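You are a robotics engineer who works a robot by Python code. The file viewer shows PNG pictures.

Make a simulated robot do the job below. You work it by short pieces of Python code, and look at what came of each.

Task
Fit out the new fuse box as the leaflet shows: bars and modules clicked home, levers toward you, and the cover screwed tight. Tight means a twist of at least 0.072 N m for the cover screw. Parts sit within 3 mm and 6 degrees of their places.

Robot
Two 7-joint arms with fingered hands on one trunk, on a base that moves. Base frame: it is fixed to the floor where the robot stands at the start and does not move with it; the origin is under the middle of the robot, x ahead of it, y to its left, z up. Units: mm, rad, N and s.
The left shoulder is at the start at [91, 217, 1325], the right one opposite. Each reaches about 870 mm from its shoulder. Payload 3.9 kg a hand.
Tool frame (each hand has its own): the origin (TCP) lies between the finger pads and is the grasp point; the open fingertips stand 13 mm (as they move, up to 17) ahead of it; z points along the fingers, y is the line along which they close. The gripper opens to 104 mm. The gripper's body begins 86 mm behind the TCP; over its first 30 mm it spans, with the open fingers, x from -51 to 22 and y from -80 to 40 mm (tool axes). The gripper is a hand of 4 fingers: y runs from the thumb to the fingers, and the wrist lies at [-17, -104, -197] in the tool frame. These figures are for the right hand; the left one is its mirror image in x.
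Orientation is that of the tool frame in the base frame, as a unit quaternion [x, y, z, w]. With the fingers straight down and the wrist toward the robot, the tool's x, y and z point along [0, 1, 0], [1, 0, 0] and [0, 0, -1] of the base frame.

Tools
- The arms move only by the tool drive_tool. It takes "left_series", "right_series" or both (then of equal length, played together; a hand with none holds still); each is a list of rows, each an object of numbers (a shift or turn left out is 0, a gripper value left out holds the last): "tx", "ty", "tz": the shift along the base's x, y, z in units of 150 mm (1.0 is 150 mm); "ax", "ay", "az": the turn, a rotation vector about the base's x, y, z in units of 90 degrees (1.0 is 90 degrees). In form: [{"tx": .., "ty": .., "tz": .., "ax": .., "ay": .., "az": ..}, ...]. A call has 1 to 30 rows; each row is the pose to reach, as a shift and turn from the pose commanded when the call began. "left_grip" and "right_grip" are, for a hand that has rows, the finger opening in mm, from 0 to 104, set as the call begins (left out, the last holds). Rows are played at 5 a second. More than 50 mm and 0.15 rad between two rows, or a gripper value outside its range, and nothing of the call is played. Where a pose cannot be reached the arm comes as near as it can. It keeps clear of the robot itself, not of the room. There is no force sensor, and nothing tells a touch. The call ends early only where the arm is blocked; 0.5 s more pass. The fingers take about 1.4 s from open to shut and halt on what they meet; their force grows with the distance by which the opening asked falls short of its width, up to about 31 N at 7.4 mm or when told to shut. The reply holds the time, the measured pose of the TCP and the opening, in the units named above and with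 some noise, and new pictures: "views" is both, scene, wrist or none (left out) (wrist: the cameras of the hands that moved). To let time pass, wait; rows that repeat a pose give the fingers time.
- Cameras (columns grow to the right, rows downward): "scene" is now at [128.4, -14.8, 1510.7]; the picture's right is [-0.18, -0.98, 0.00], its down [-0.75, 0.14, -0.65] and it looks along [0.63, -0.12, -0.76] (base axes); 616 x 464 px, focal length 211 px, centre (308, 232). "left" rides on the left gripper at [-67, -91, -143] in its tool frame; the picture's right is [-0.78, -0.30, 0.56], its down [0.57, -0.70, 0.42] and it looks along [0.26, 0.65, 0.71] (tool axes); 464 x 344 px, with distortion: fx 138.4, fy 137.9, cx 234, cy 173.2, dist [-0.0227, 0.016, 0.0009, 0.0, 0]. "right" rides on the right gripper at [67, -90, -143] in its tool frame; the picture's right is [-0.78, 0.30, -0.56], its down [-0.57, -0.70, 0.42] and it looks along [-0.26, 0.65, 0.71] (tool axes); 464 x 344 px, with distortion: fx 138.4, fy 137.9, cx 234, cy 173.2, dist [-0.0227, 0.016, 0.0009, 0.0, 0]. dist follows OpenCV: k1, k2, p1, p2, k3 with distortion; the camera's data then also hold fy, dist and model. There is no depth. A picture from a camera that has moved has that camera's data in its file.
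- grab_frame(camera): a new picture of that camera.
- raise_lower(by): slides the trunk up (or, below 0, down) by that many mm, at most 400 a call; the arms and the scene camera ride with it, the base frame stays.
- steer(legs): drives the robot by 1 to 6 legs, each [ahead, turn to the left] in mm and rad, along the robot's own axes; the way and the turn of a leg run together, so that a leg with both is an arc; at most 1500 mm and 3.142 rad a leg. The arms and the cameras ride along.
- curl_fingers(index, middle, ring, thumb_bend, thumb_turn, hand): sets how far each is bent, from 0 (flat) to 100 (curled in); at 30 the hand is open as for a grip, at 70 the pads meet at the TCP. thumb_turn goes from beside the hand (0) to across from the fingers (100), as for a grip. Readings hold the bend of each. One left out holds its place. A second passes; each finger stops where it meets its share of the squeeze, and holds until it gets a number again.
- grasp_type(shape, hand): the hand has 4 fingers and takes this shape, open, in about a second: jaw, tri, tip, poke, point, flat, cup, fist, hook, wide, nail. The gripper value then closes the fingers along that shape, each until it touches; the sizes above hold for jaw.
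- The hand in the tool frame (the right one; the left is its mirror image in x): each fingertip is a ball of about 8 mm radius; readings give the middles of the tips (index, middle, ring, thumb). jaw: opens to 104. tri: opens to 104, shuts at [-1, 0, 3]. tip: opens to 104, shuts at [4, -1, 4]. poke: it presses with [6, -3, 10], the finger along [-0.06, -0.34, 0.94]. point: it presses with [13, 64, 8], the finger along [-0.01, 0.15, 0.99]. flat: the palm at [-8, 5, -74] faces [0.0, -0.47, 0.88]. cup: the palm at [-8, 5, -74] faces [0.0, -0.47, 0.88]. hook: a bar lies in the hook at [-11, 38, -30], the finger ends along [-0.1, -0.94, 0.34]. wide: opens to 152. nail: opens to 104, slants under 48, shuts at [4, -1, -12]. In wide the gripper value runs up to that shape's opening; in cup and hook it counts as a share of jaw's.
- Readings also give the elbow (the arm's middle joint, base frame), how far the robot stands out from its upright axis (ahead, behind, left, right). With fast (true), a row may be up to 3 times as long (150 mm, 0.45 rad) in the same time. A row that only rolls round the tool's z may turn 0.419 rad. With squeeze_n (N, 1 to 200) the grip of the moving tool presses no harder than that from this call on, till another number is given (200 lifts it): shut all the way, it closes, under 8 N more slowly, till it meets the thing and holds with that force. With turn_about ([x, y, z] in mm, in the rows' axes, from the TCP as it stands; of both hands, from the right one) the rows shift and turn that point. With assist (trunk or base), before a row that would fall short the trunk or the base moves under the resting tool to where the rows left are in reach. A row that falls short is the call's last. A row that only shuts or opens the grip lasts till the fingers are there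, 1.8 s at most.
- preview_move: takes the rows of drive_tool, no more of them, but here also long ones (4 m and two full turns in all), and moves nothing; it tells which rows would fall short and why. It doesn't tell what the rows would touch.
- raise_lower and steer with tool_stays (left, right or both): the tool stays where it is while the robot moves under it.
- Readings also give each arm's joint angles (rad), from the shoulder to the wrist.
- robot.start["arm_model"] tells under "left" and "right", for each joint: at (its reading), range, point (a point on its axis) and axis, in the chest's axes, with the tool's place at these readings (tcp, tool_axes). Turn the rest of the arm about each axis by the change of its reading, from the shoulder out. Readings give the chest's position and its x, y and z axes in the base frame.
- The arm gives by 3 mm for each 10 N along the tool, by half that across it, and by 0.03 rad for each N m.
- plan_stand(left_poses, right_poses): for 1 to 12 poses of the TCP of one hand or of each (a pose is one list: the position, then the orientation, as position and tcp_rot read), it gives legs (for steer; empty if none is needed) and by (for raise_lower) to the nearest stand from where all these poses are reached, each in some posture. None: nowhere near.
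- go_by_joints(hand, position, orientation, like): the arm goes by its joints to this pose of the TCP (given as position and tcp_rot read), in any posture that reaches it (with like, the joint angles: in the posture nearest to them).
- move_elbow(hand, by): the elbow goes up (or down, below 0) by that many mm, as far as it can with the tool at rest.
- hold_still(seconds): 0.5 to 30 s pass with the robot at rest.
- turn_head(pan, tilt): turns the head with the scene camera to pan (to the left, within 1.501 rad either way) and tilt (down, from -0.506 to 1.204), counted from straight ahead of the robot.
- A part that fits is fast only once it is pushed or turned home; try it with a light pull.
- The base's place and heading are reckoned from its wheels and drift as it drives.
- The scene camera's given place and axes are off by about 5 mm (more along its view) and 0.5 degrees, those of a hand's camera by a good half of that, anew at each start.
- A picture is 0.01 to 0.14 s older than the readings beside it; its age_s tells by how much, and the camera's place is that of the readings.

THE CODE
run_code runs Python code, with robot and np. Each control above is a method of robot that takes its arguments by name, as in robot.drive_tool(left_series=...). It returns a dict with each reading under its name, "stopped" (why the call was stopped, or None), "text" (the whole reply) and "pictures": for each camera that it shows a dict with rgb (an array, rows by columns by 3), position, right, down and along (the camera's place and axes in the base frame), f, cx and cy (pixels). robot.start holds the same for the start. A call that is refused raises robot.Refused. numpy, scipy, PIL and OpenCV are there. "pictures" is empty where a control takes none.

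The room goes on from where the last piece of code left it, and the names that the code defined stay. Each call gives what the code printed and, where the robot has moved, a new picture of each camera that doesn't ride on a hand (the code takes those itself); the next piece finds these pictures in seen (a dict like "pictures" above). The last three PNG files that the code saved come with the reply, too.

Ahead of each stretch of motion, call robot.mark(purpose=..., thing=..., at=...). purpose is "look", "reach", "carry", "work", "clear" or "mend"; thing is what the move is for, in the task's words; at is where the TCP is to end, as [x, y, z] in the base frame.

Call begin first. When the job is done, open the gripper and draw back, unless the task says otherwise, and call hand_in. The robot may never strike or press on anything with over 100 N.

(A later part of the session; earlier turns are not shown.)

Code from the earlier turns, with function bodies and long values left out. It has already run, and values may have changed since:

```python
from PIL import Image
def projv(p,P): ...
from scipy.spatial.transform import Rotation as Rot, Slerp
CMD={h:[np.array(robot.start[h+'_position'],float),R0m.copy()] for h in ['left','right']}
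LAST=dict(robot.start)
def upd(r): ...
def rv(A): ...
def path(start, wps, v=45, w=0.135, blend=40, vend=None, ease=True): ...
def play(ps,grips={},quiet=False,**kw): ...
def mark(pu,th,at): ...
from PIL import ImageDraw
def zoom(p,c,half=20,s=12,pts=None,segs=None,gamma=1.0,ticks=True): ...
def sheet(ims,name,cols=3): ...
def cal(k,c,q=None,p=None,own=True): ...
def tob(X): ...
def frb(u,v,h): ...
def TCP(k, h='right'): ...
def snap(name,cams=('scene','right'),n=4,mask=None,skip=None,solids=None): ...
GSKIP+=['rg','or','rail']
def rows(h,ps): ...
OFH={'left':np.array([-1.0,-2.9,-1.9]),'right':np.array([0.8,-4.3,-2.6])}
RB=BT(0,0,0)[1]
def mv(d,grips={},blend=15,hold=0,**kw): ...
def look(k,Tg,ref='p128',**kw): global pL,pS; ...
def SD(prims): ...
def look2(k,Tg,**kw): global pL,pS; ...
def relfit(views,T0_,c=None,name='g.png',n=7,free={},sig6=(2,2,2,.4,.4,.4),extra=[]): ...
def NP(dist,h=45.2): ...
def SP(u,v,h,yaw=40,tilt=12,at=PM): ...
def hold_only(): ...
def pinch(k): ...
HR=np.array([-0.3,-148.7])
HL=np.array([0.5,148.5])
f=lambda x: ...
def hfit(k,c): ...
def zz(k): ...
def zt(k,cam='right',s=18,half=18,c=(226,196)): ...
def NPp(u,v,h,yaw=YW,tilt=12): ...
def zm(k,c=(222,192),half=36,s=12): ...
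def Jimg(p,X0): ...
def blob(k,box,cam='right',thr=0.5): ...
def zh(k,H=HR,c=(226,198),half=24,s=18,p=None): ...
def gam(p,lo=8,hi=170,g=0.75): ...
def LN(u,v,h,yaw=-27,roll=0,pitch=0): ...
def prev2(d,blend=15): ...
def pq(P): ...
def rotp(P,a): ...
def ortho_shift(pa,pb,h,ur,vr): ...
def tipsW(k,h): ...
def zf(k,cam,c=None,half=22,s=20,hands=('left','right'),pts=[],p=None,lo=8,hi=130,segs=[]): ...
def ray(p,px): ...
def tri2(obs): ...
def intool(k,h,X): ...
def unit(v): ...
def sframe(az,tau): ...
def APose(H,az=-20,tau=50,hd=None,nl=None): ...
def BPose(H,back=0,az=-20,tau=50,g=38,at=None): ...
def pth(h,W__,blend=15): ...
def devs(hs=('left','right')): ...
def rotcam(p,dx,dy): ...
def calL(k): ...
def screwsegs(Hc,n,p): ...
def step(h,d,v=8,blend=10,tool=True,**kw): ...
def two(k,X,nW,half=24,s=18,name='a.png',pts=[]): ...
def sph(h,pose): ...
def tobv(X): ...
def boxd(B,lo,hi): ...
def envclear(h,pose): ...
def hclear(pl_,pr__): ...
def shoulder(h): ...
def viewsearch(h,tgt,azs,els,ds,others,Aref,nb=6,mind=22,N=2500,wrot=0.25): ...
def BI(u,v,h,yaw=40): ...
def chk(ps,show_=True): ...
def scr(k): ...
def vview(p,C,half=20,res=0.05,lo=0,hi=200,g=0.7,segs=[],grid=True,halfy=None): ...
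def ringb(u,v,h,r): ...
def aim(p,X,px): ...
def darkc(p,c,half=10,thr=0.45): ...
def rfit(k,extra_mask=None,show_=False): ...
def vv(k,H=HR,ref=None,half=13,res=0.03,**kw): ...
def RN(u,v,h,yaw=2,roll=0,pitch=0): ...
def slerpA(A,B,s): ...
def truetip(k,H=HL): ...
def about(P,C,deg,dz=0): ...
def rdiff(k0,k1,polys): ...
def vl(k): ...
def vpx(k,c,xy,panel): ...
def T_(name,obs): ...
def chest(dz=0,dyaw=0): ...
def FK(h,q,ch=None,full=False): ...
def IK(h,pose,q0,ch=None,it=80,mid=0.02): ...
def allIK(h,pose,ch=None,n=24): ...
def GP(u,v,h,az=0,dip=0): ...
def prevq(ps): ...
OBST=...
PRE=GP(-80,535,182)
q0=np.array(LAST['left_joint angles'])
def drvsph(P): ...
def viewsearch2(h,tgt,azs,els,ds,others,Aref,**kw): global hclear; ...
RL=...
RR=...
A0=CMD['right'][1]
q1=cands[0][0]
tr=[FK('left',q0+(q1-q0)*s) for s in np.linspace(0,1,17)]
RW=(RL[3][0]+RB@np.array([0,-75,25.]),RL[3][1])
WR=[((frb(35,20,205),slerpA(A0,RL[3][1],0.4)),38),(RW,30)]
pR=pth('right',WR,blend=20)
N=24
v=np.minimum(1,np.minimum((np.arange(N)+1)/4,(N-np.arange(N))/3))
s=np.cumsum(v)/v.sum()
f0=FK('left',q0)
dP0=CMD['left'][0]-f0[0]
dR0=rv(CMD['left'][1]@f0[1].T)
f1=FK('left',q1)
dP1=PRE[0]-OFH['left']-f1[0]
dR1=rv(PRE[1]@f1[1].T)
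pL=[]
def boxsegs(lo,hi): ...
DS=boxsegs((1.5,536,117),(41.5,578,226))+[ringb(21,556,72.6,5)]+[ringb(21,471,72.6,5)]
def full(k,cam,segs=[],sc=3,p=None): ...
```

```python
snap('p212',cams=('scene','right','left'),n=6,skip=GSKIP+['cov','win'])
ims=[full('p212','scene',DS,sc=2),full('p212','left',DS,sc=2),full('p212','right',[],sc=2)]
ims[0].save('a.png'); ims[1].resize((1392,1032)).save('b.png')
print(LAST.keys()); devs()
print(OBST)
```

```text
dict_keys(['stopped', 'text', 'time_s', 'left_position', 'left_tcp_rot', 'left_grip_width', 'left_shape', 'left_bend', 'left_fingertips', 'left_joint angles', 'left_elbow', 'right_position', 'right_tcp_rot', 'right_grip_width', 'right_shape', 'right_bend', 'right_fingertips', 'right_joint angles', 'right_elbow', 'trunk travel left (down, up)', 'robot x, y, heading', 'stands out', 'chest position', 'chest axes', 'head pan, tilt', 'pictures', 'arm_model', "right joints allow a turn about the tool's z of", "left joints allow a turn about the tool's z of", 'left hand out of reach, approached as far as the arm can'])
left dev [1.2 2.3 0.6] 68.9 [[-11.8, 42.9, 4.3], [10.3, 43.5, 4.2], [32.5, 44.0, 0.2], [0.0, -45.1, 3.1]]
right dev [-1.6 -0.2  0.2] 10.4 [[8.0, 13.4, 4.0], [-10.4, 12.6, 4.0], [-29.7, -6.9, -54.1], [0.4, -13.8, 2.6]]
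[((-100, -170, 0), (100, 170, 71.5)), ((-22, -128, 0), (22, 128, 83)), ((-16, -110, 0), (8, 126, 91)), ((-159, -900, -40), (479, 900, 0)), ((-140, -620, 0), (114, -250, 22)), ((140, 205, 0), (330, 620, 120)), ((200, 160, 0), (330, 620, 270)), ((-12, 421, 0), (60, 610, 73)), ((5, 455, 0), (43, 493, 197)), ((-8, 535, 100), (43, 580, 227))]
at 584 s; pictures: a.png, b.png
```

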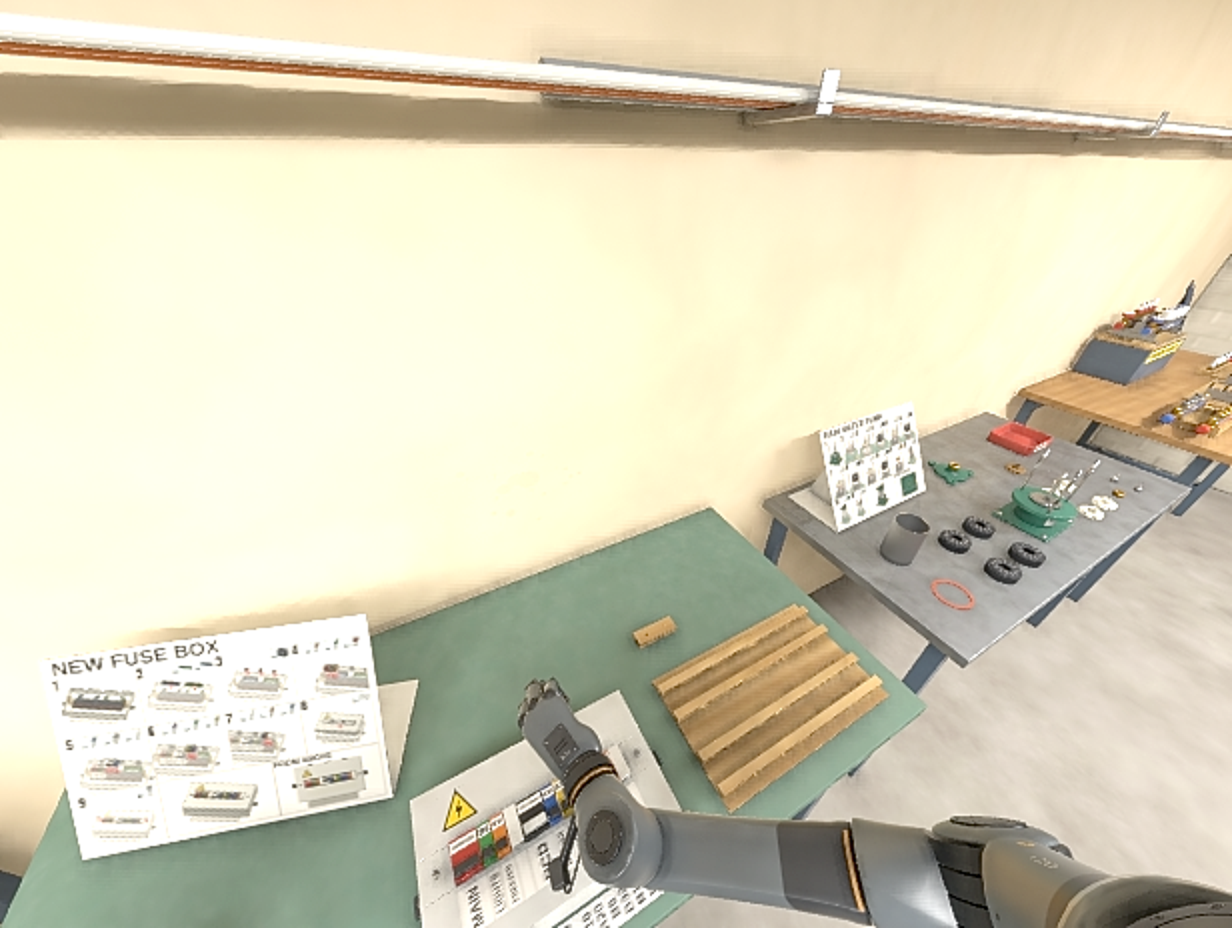

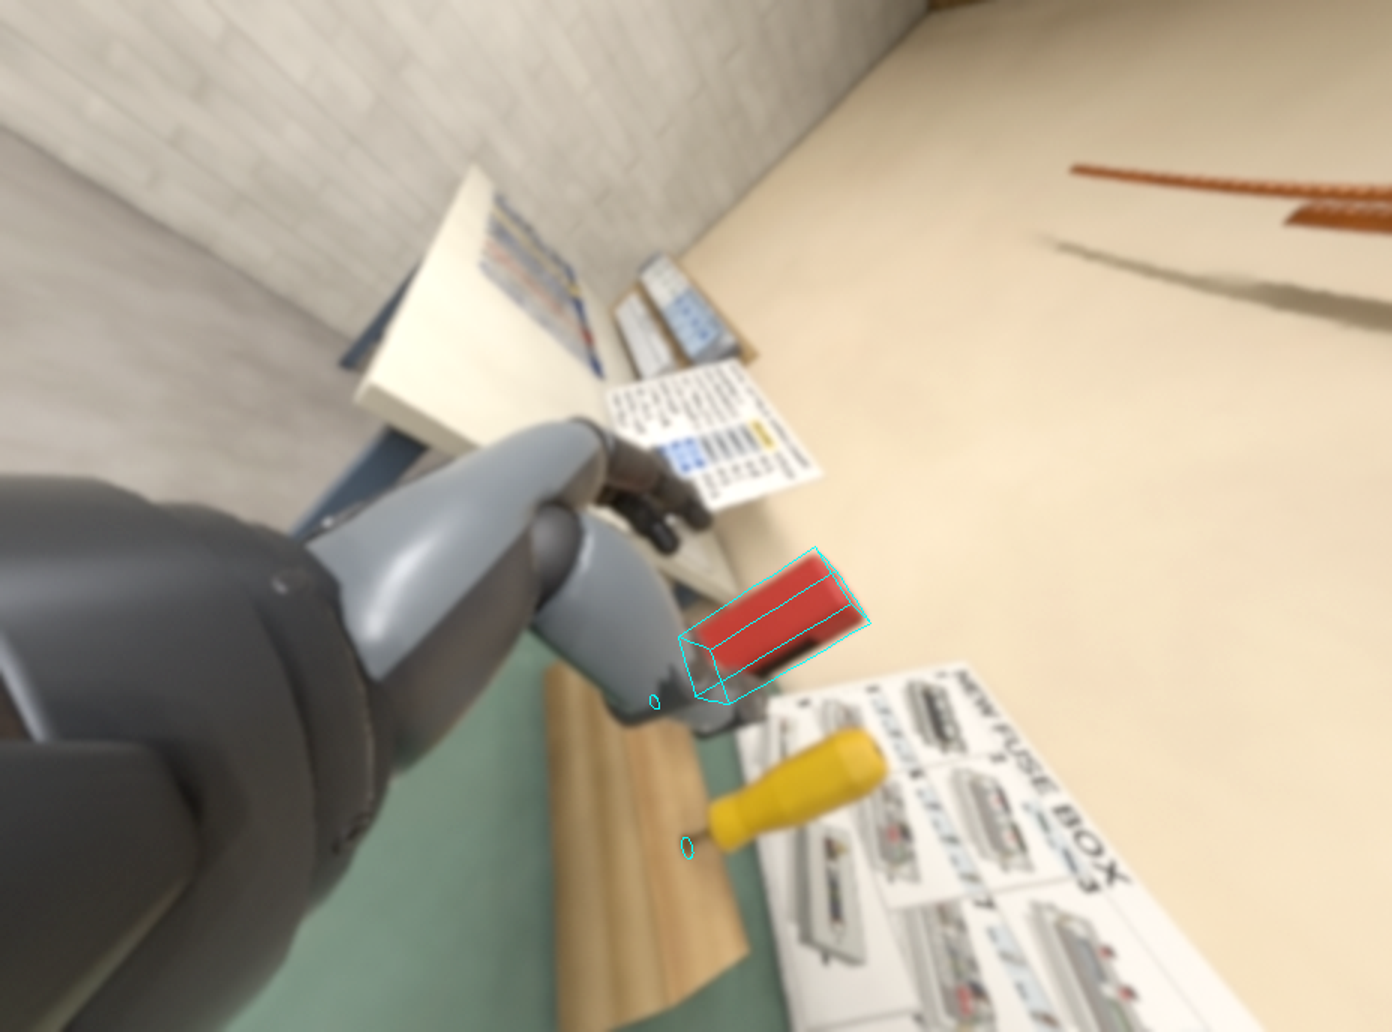

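```python
OB0=list(OBST)
OBST[:]=OB0[:-1]
pL=pth('left',[(GP(-45,556,177),60),(GP(18,557,176),45)],blend=20)
chk({'left':pL})
OBST[:]=OB0
print(OFH)
C,r=sph('left',GP(18,557,176)); B=tobv(C); d=boxd(B,*OB0[-1])-r; print(np.c_[B,r,d][np.argsort(d)[:10]].round(1))
```

```text
n 4 hand-hand [377, 373, 363, 359]
left env [68, 50, 33, 22]
['every row is in reach']
{'left': array([-1.1 , -2.01, -0.7 ]), 'right': array([-0.18, -2.54, -2.4 ])}
[[ 21.  547.  176.    9.   -9. ]
 [  3.  533.  176.   11.   -9. ]
 [  6.  582.  186.   10.   -8. ]
 [  6.  582.  165.   10.   -8. ]
 [ 21.  565.  165.    8.   -8. ]
 [ 21.  565.  184.    8.   -8. ]
 [ -4.  587.  144.   12.   -5. ]
 [-14.  565.  145.   10.   -4. ]
 [-12.  593.  188.   11.    2.6]
 [-12.  593.  165.   11.    2.6]]
at 584 s; pictures: scene
```

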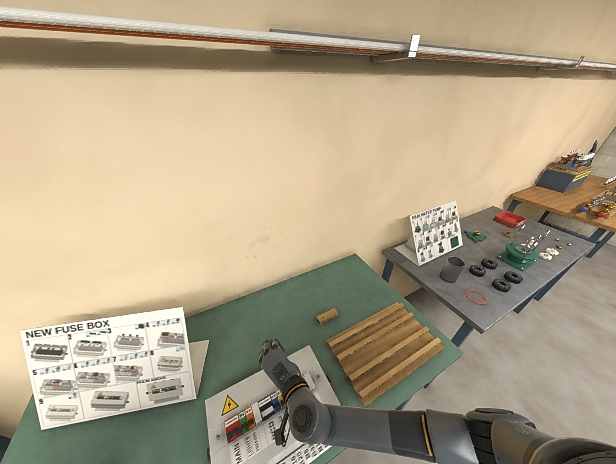

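```python
G0=GP(18,557,176)
mark('reach','power screwdriver',G0[0])
mv({'left':[(GP(-45,556.5,177),22),(G0,15)]},blend=20,hold=1)
snap('p213',cams=('scene','right','left'),n=6,skip=GSKIP+['cov','win'])
im=full('p213','left',DS,sc=3); im.save('a.png')
full('p213','left',[],sc=5).crop((700,600,1700,1400)).save('b.png')
```

```text
left t 586.1 pos [ 504.3  452.1 1014.7] err [-0.71  0.61 -1.69] roterr [-0.17  0.15  0.06] grip 68.9 q [-0.499, 1.161, -0.853, 1.454, -1.063, -1.494, -1.857] elb [204.6, 390.9, 1316.5]
left dev [ 0.7  2.6 -1. ] tips [[23.0, 602.5, 186.7], [22.8, 603.0, 164.6], [18.7, 603.5, 142.4], [21.8, 514.5, 175.1]]
at 586 s; pictures: scene, a.png, b.png
```

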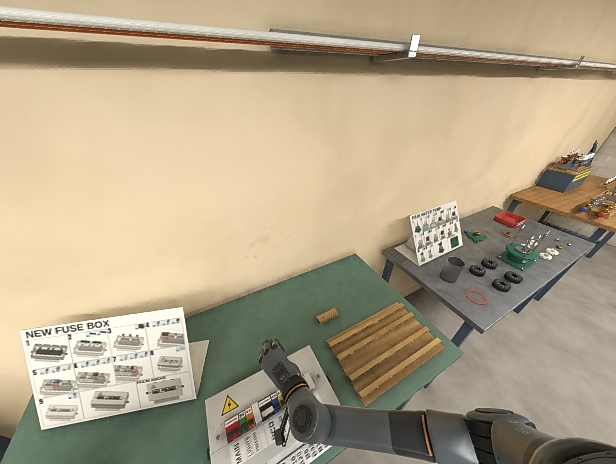

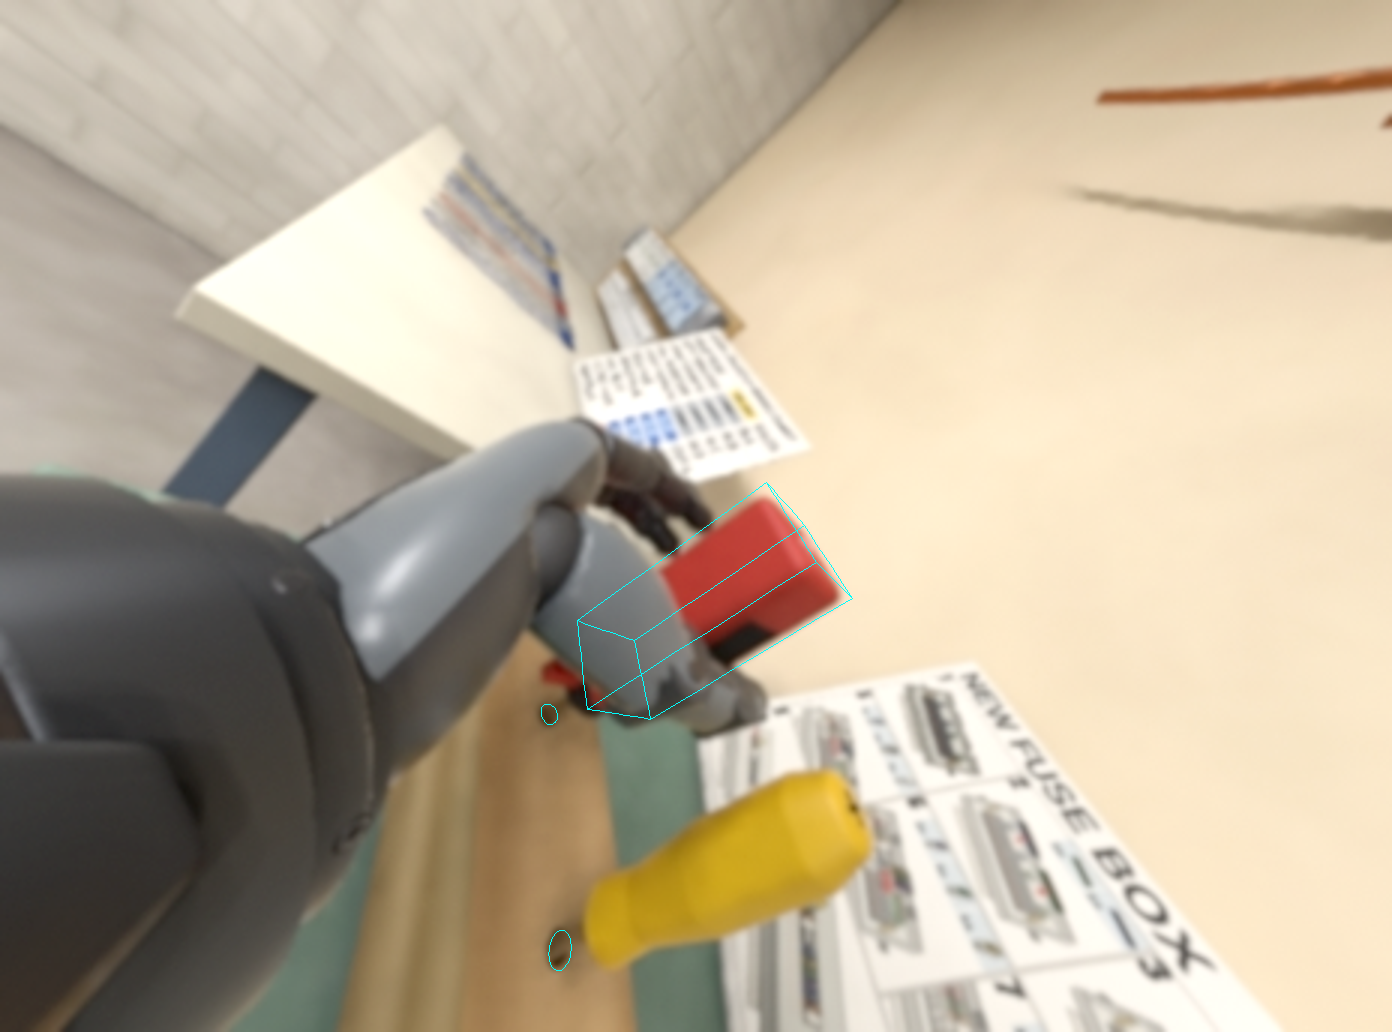

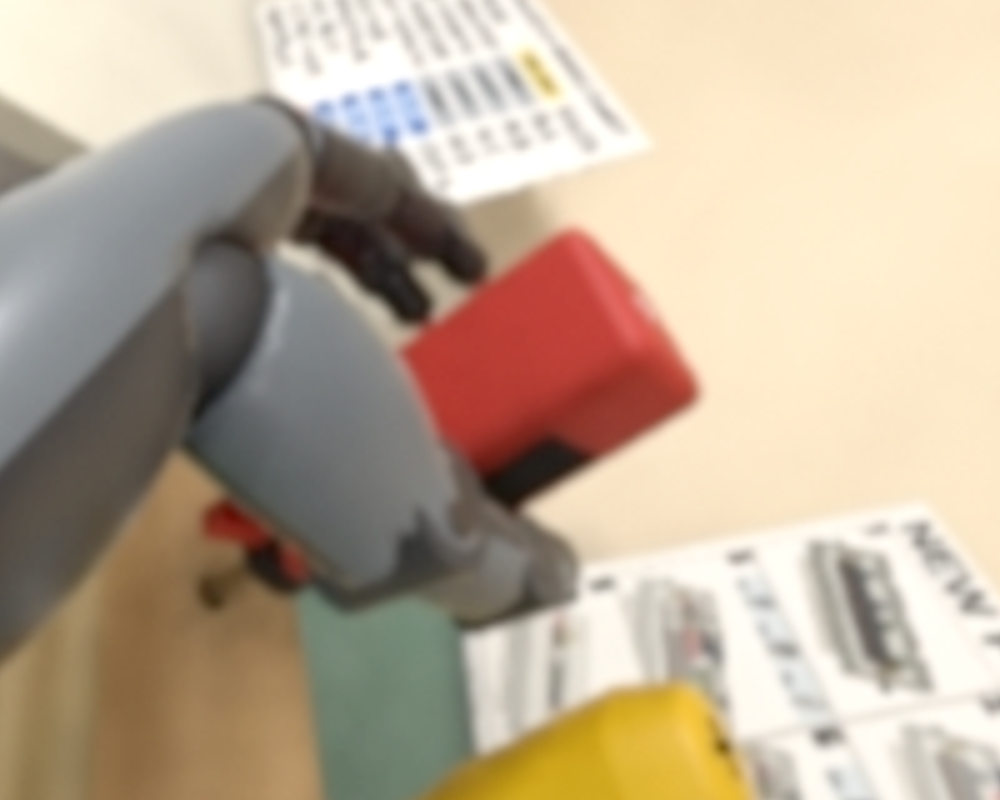

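```python
print(LAST['time_s']); devs()
snap('p214',cams=('scene','right','left'),n=6,skip=GSKIP+['cov','win'])
p=calL('p214')
print('cam',tob(p['position']).round(1))
T=TCP('p214','left'); print('TCP',tob(T[0]).round(1),(RB.T@T[1]).round(3))
im=zf('p214','left',c=(232,210),half=64,s=10,hands=('left',),p=p,lo=5,hi=220,segs=DS); im.save('a.png')
```

```text
586.1
left dev [ 0.7  2.6 -1. ] 68.9 [[-11.8, 42.9, 4.3], [10.3, 43.5, 4.2], [32.5, 44.0, 0.2], [0.0, -45.1, 3.1]]
right dev [-1.4 -0.2  0.1] 10.4 [[8.0, 13.4, 4.0], [-10.4, 12.6, 4.0], [-29.7, -6.9, -54.1], [0.4, -13.8, 2.6]]
cam [-124.4  464.8  240.5]
TCP [ 19.2 558.9 175.5] [[-0. -0.  1.]
 [-0.  1.  0.]
 [-1. -0. -0.]]
at 586 s; pictures: a.png
```

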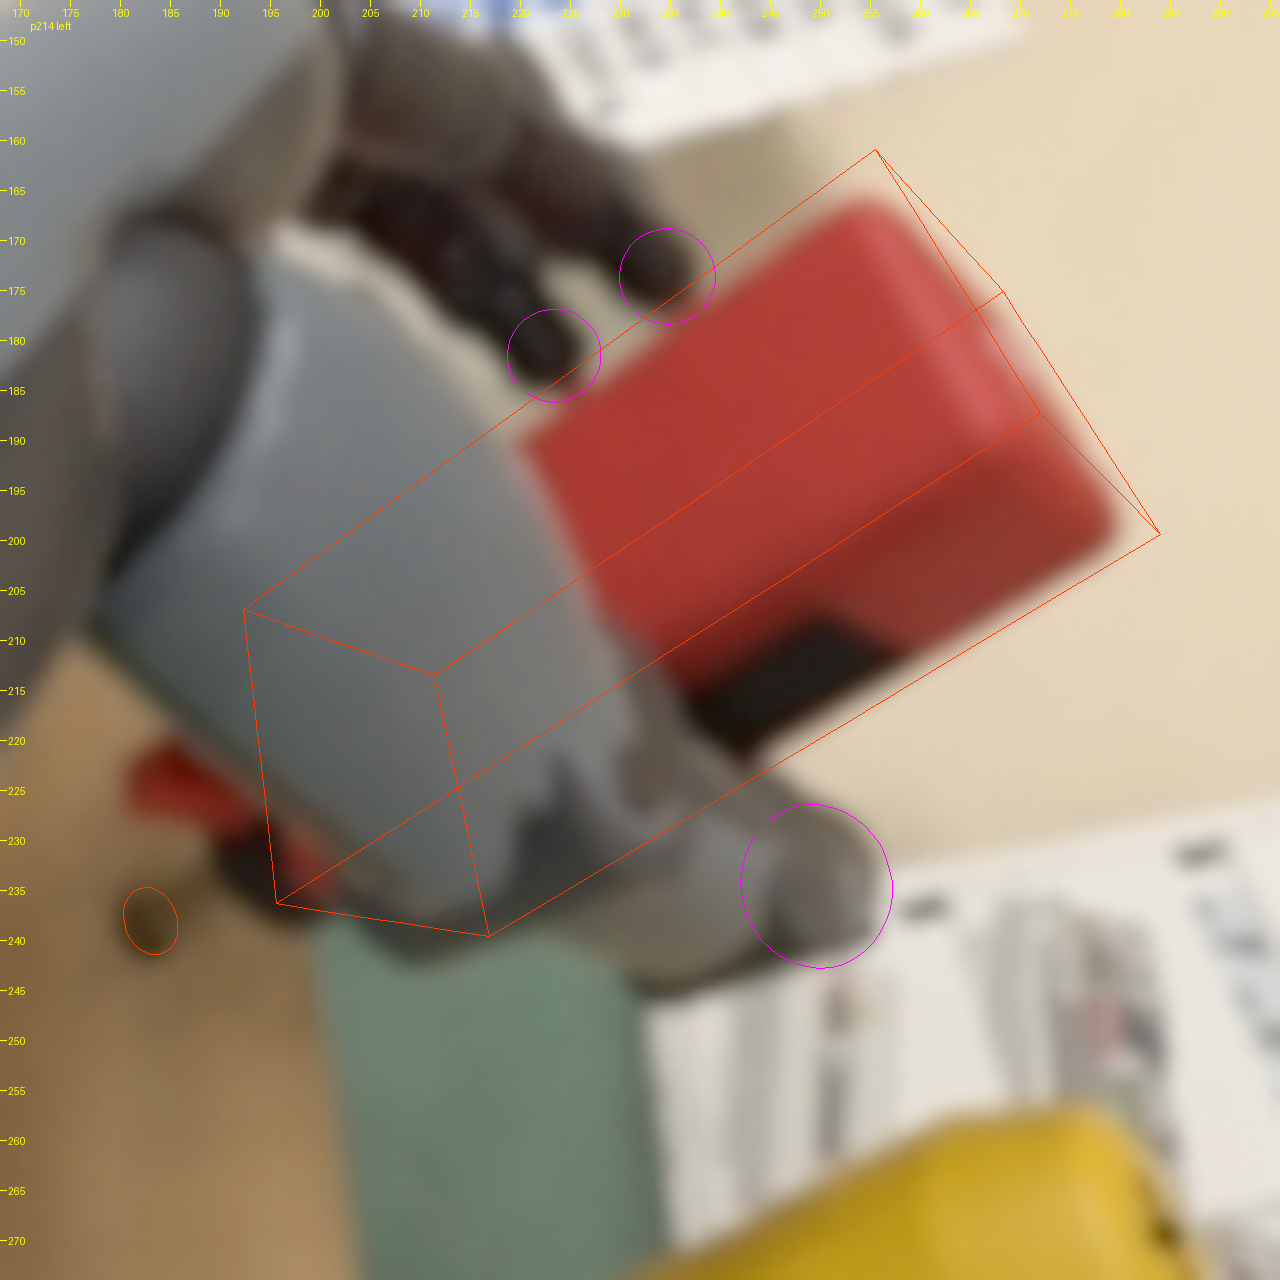

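```python
G1=GP(17.5,556,176)
P1=(G1[0]-OFH['left'],G1[1])
play({'left':[P1]*5},{'left':0},squeeze_n=200)
devs(('left',)); print(LAST['left_bend'])
snap('p215',cams=('scene','right','left'),n=6,skip=GSKIP+['cov','win'])
p=calL('p215')
T=TCP('p215','left'); print('TCP',tob(T[0]).round(1),(RB.T@T[1]).round(3))
im=zf('p215','left',c=(232,210),half=64,s=10,hands=('left',),p=p,lo=5,hi=220,segs=DS); im.save('a.png')
```

```text
left t 587.6 pos [ 505.1  449.9 1016.1] err [ 0.48 -0.54 -0.29] roterr [-0.25  0.07  0.15] grip 40.1 q [-0.499, 1.161, -0.855, 1.456, -1.063, -1.496, -1.857] elb [204.6, 390.9, 1316.5]
left dev [1.7 1.3 0.4] 40.1 [[-8.2, 24.5, 3.9], [11.4, 24.4, 3.5], [32.1, 25.6, 0.0], [0.0, -33.3, 3.2]]
[57.0, 57.0, 57.0, 51.0, 100.0]
TCP [ 18.8 557.1 176.1] [[-0.   -0.    1.  ]
 [-0.01  1.    0.  ]
 [-1.   -0.01 -0.  ]]
at 588 s; pictures: scene, a.png
```

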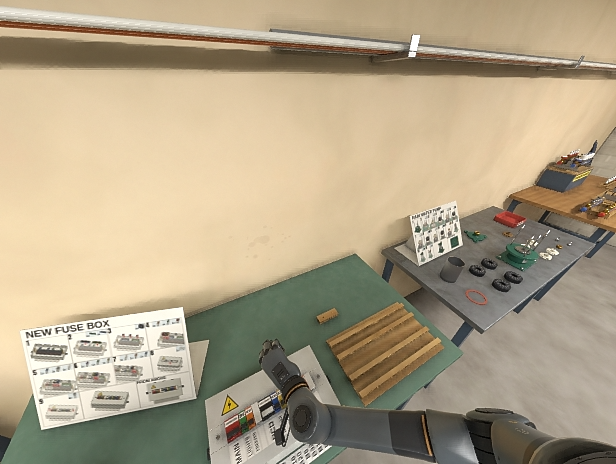

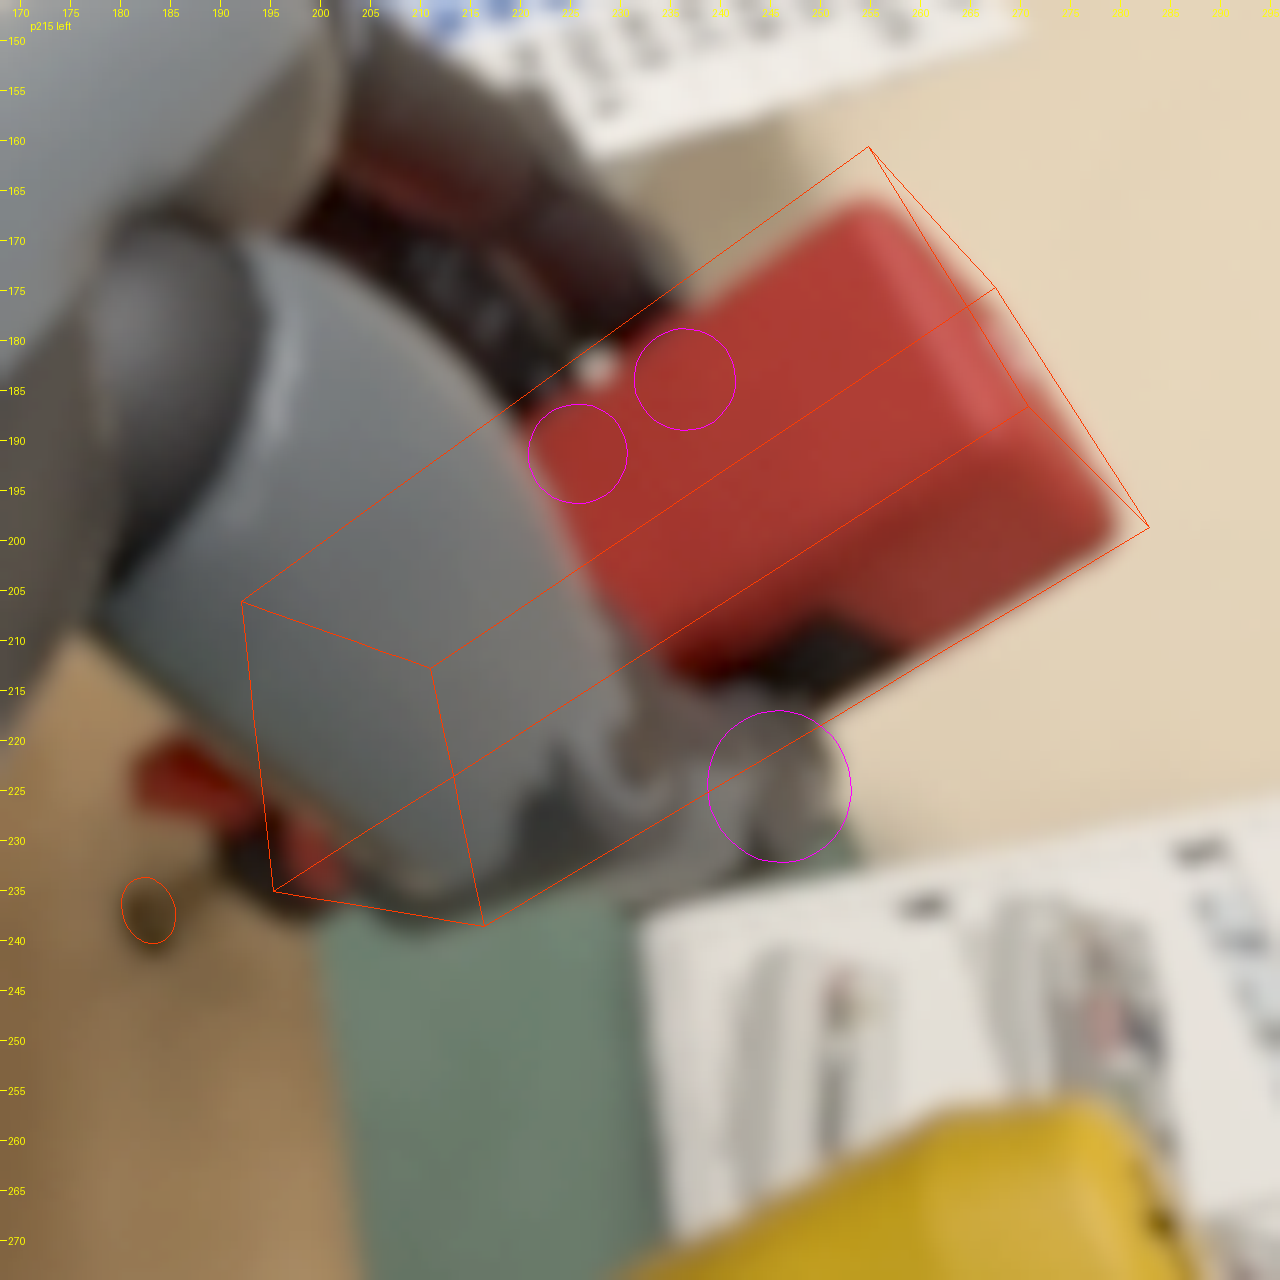

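```python
GRC=[x.copy() for x in CMD['left']]
L1=(GRC[0]+np.array([0,0,88.]),GRC[1])
pL=list(path(CMD['left'],[(GRC[0]+np.array([0,0,20.]),GRC[1],8),(L1[0],L1[1],18)],blend=15))
r=robot.preview_move(left_series=rows('left',pL)); print([l for l in r['text'].split('\n') if 'fingertips' not in l])
mark('carry','power screwdriver',L1[0])
play({'left':pL}); devs(('left',))
snap('p216',cams=('scene','right','left'),n=6,skip=GSKIP+['cov','win'])
p=calL('p216')
T=TCP('p216','left'); print('TCP',tob(T[0]).round(1),(RB.T@T[1]).round(3))
zf('p216','left',c=(212,220),half=78,s=8,hands=('left',),p=p,lo=5,hi=220,segs=DS[-2:]).save('a.png')
full('p216','left',[],sc=3).save('b.png')
```

```text
['every row is in reach']
left t 589.8 pos [ 504.8  450.2 1104.6] err [ 0.18 -0.24  0.21] roterr [-0.17  0.15  0.06] grip 30.4 q [-0.707, 1.447, -0.723, 1.812, -0.944, -1.578, -1.892] elb [212.3, 416.5, 1401.6]
left dev [1.5 1.6 0.9] 30.4 [[-9.0, 22.0, 3.9], [11.1, 22.1, 3.9], [31.0, 23.3, 0.5], [0.9, -29.0, 2.5]]
TCP [ 19.4 557.1 264.5] [[-0. -0.  1.]
 [-0.  1.  0.]
 [-1. -0. -0.]]
at 590 s; pictures: scene, a.png, b.png
```

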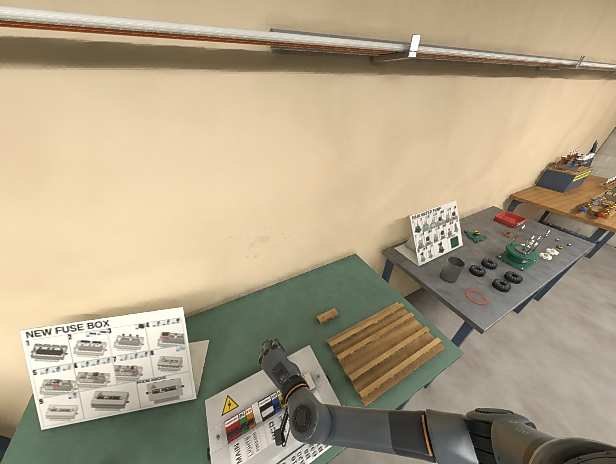

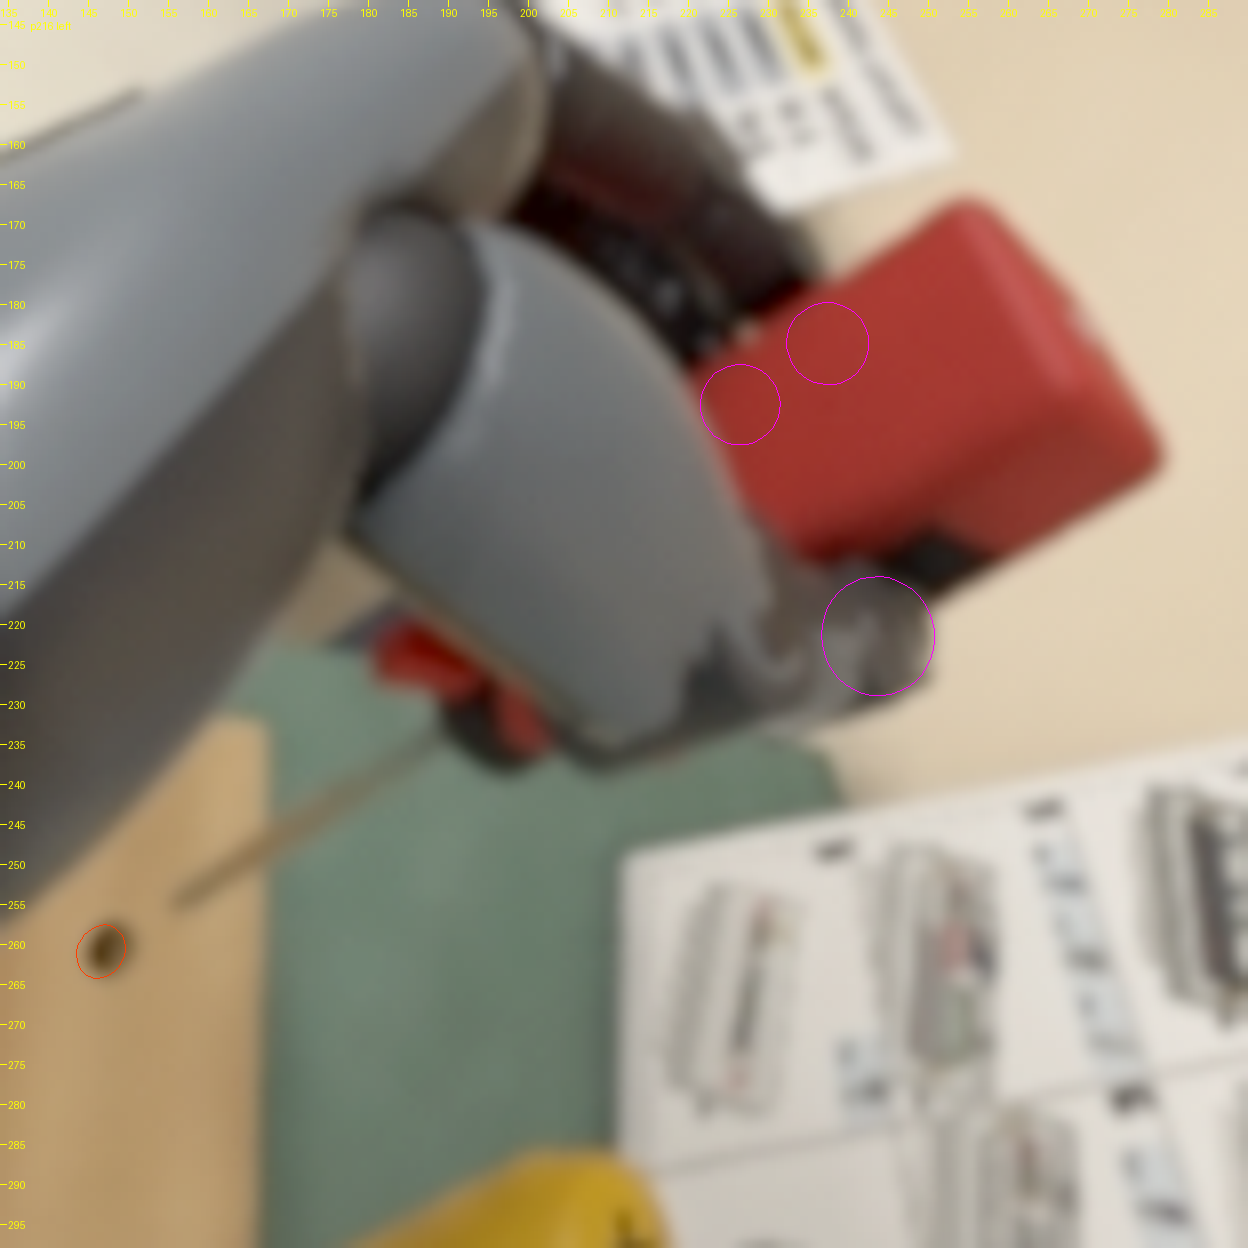

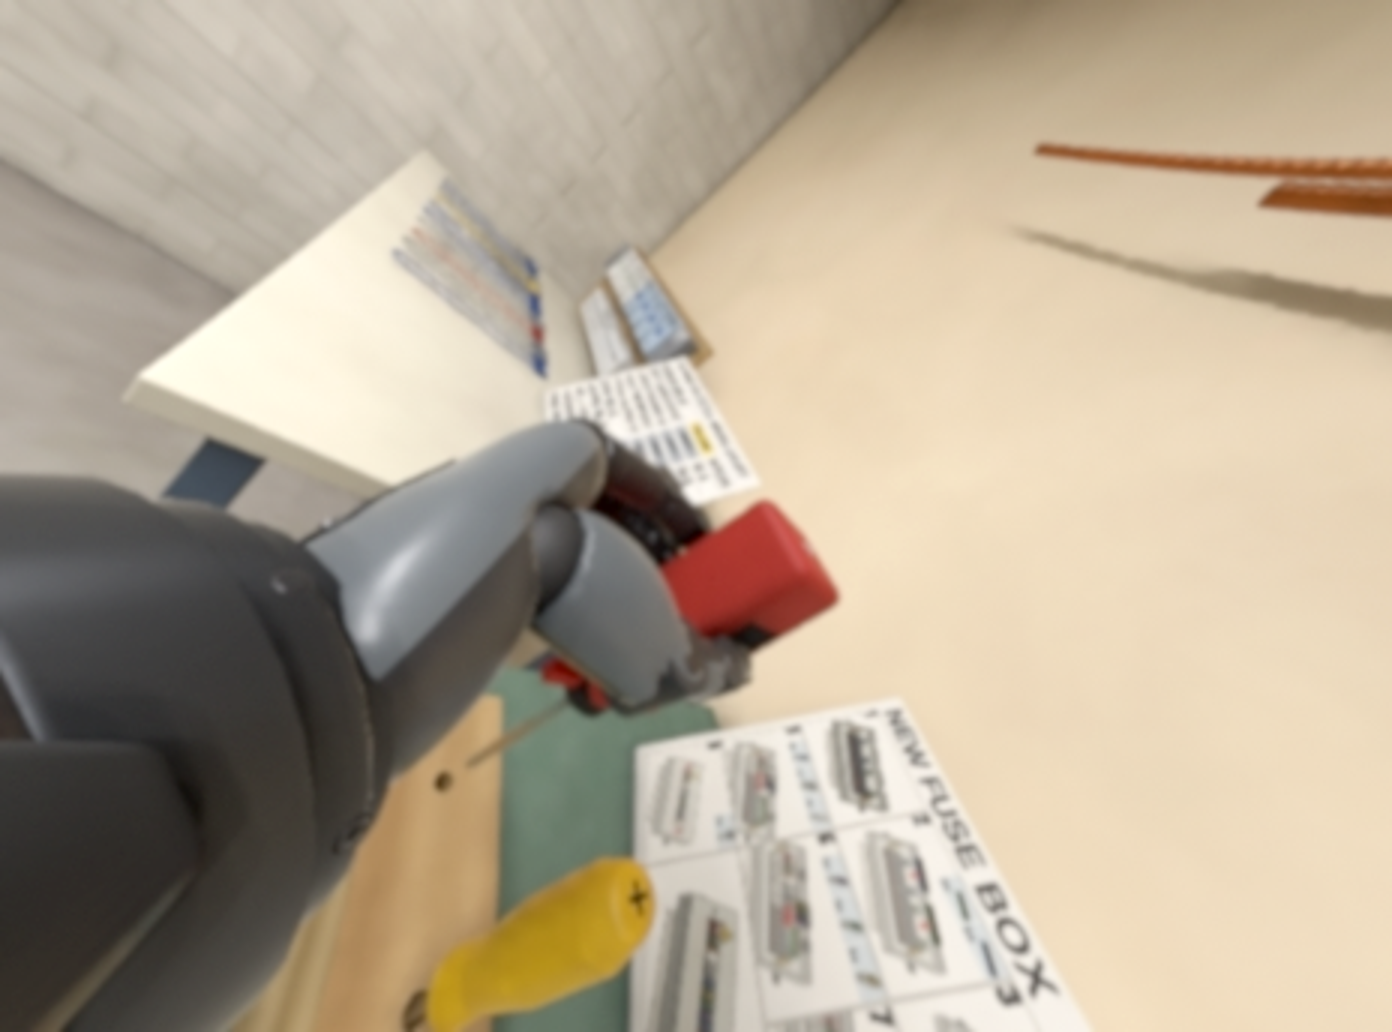

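```python
p=calL('p216')
def axhit(p,px,u,v):
    d=RB.T@ray(p,px); o=tob(p['position']); t=((u-o[0])*d[0]+(v-o[1])*d[1])/(d[0]**2+d[1]**2); X=o+t*d
    return X, np.hypot(X[0]-u,X[1]-v)
def plhit(p,px,h):
    d=RB.T@ray(p,px); o=tob(p['position']); return o+d*(h-o[2])/d[2]
print('hole',plhit(p,(147.3,260.4),72.5), plhit(calL('p215'),(182.6,237.6),72.5))
X,res=tri2([(p,(147.3,260.4)),(calL('p215'),(182.6,237.6))]); print(tob(X),res)
for px in [(155.3,255.5),(170,246),(188,234.8)]:
    X,e=axhit(p,px,21.5,556); print(px,X.round(1),round(e,1),intool('p216','left',frb(*X)))
a=zoom(gam(p,60,200,1.0),(165,248),half=28,s=20,ticks=True)
b=zoom(gam(p,20,240,1.0),(266,185),half=28,s=20,ticks=True)
sheet([a.resize((900,900)),b.resize((900,900))],'a.png',2)
print(np.round([tob(x[0]) for x in RL],1)); print(np.round([tob(x[0]) for x in RR],1)); print(tob(RW[0]))
```

```text
hole [ 22.   556.79  72.5 ] [ 20.45 555.09  72.5 ]
[ 25.81 558.86  66.09] [[0.1, 0.2], [-0.1, -0.2]]
(155.3, 255.5) [ 21.6 555.9  94.6] 0.2 [169.9  -0.7   2.7]
(170, 246) [ 21.8 555.6 130.9] 0.5 [133.5  -1.1   2.7]
(188, 234.8) [ 22.2 554.9 171.2] 1.3 [93.3 -1.9  3. ]
[[118.2  39.3 119.7]
 [104.8  27.  109.2]
 [104.6  28.7 119.3]
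 [100.6  26.4 112.3]
 [100.4  26.9 117.2]
 [106.5  56.  118. ]]
[[ 118.9 -256.6   69.7]
 [ 105.4 -274.4   54.7]
 [  89.6 -274.9   53. ]
 [  91.4 -278.1   57.8]
 [  90.  -280.7   80. ]
 [  98.  -281.    64.5]]
[100.56 -48.57 137.35]
at 590 s; pictures: a.png
```

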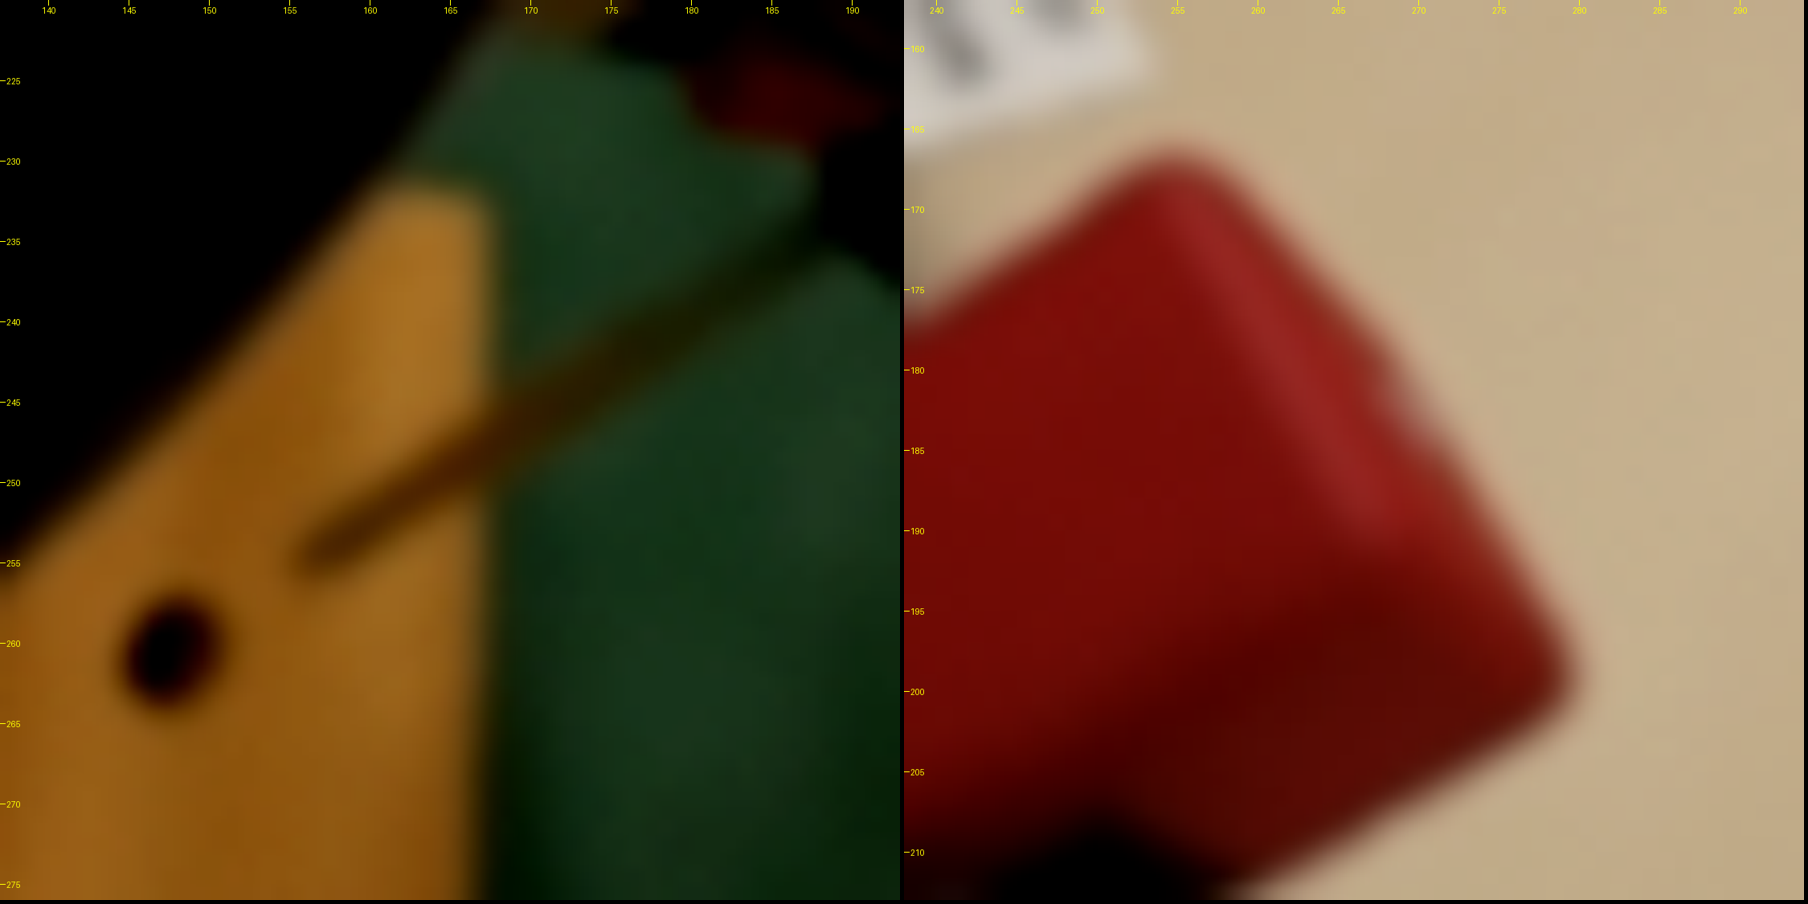

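```python
TIP=np.array([170.,-0.7,2.7])
def DP(u,v,htip,az,tip=None):
    tip=TIP if tip is None else tip
    A=GP(0,0,0,az)[1]; return (frb(u,v,htip)-A@tip,A)
print(HL,HR)
pL=pth('left',[(DP(-22,530,102,-5),22),(DP(-25,420,108,-22),35),(DP(-8,230,108,-52),40),(DP(0.5,148.5,96,-60),22)],blend=25)
pR=pth('right',[(RL[3],8)],blend=25)
print(len(pL),len(pR))
OBST[:]=OB0[:-1]
chk({'left':pL,'right':pR})
for P,A in pL:
    t=tob(P+OFH['left']+A@TIP); S=np.array([tob(P+OFH['left']+A@np.array([x,-0.7,2.7])) for x in np.linspace(-50,170,45)]); rr=np.where(np.linspace(-50,170,45)<95,28,3)
    print(t.round(0),int(min((boxd(S,*o)-rr).min() for o in OBST)),end=' | ')
```

```text
[  0.5 148.5] [  -0.3 -148.7]
16 12
n 16 hand-hand [368, 368, 368, 360, 345, 330, 313, 283, 249, 218, 184, 157, 139, 121, 103, 96]
left env [65, 70, 73, 64, 53, 51, 51, 67, 89, 110, 131, 150, 166, 160, 148, 144]
right env [48, 46, 44, 42, 40, 37, 35, 33, 31, 29, 27, 26, 26, 26, 26, 26]
['every row is in reach']
[ 13. 551.  95.] 19 | [ -3. 541.  98.] 20 | [-18. 528. 102.] 13 | [-23. 499. 104.] 0 | [-24. 466. 105.] 0 | [-24. 433. 107.] 8 | [-23. 397. 108.] 36 | [-19. 359. 108.] 68 | [-16. 319. 108.] 104 | [-13. 281. 108.] 104 | [ -9. 244. 108.] 79 | [ -7. 217. 106.] 54 | [ -4. 196. 103.] 38 | [ -2. 176. 100.] 26 | [ -0. 156.  97.] 22 | [  1. 148.  96.] 20 |
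at 590 s; pictures: scene
```

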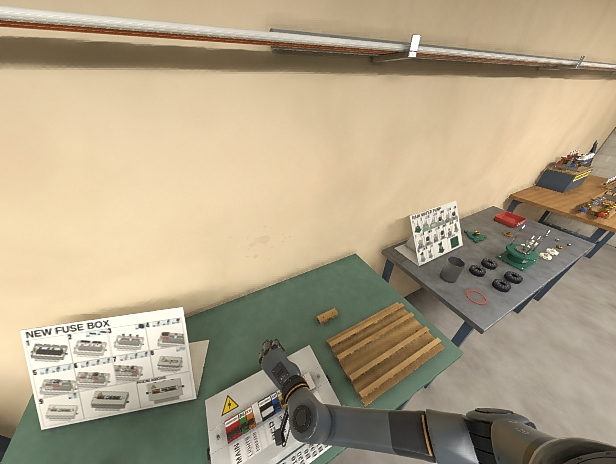

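```python
E=DP(0.5,148.5,96,-60)
pL=pth('left',[(DP(-40,528,104,-5),24),(DP(-42,420,110,-22),35),(DP(-12,230,108,-52),40),(E,22)],blend=25)
pR=pth('right',[(RL[3],7)],blend=25)
for P,A in pL:
    t=tob(P+OFH['left']+A@TIP); S=np.array([tob(P+OFH['left']+A@np.array([x,-0.7,2.7])) for x in np.linspace(-50,170,45)]); rr=np.where(np.linspace(-50,170,45)<95,28,3)
    print(int(min((boxd(S,*o)-rr).min() for o in OBST)),end=' ')
n=max(len(pL),len(pR)); pR=pR+[pR[-1]]*(n-len(pR))
r=robot.preview_move(left_series=rows('left',pL),right_series=rows('right',pR)); t=[l for l in r['text'].split('\n') if 'fingertips' not in l]; print(t)
if t==['every row is in reach']:
    mark('carry','power screwdriver to the left cover screw',E[0])
    play({'left':pL,'right':pR}); devs()
    upd(robot.turn_head(pan=0.3,tilt=1.1))
    snap('p217',cams=('scene','right','left'),n=6,skip=GSKIP+['cov','win'])
    full('p217','left',[],sc=3).save('a.png'); full('p217','right',[],sc=3).save('b.png'); full('p217','scene',[],sc=2).save('c.png')
```

```text
19 22 24 20 17 20 38 66 98 105 84 58 39 26 22 20 ['every row is in reach']
left t 593.6 pos [ 530.3   46.8 1106.6] err [-1.97  0.62  0.21] roterr [ 0.07 -0.04  0.59] grip 29.7 q [-0.309, 1.173, -0.997, 1.981, -1.759, -1.082, -2.255] elb [238.9, 391.2, 1305.8]
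right t 593.6 pos [645.2 -66.9 952.1] err [-0.28 -0.92 -2.33] roterr [0.03 0.1  0.17] grip 10.4 q [0.239, 0.319, -1.276, 1.304, -1.403, -0.876, 1.566] elb [285.9, -380.1, 1160.1]
left dev [-0.6  2.7  0.9] 29.7 [[-9.0, 22.0, 3.9], [11.1, 22.1, 3.9], [31.2, 22.1, 0.5], [0.0, -29.7, 3.1]]
right dev [0.1 1.6 0.1] 10.4 [[8.0, 13.4, 4.0], [-10.4, 12.6, 4.0], [-29.7, -6.9, -54.1], [0.4, -13.8, 2.6]]
at 595 s; pictures: scene, a.png, b.png, c.png
```

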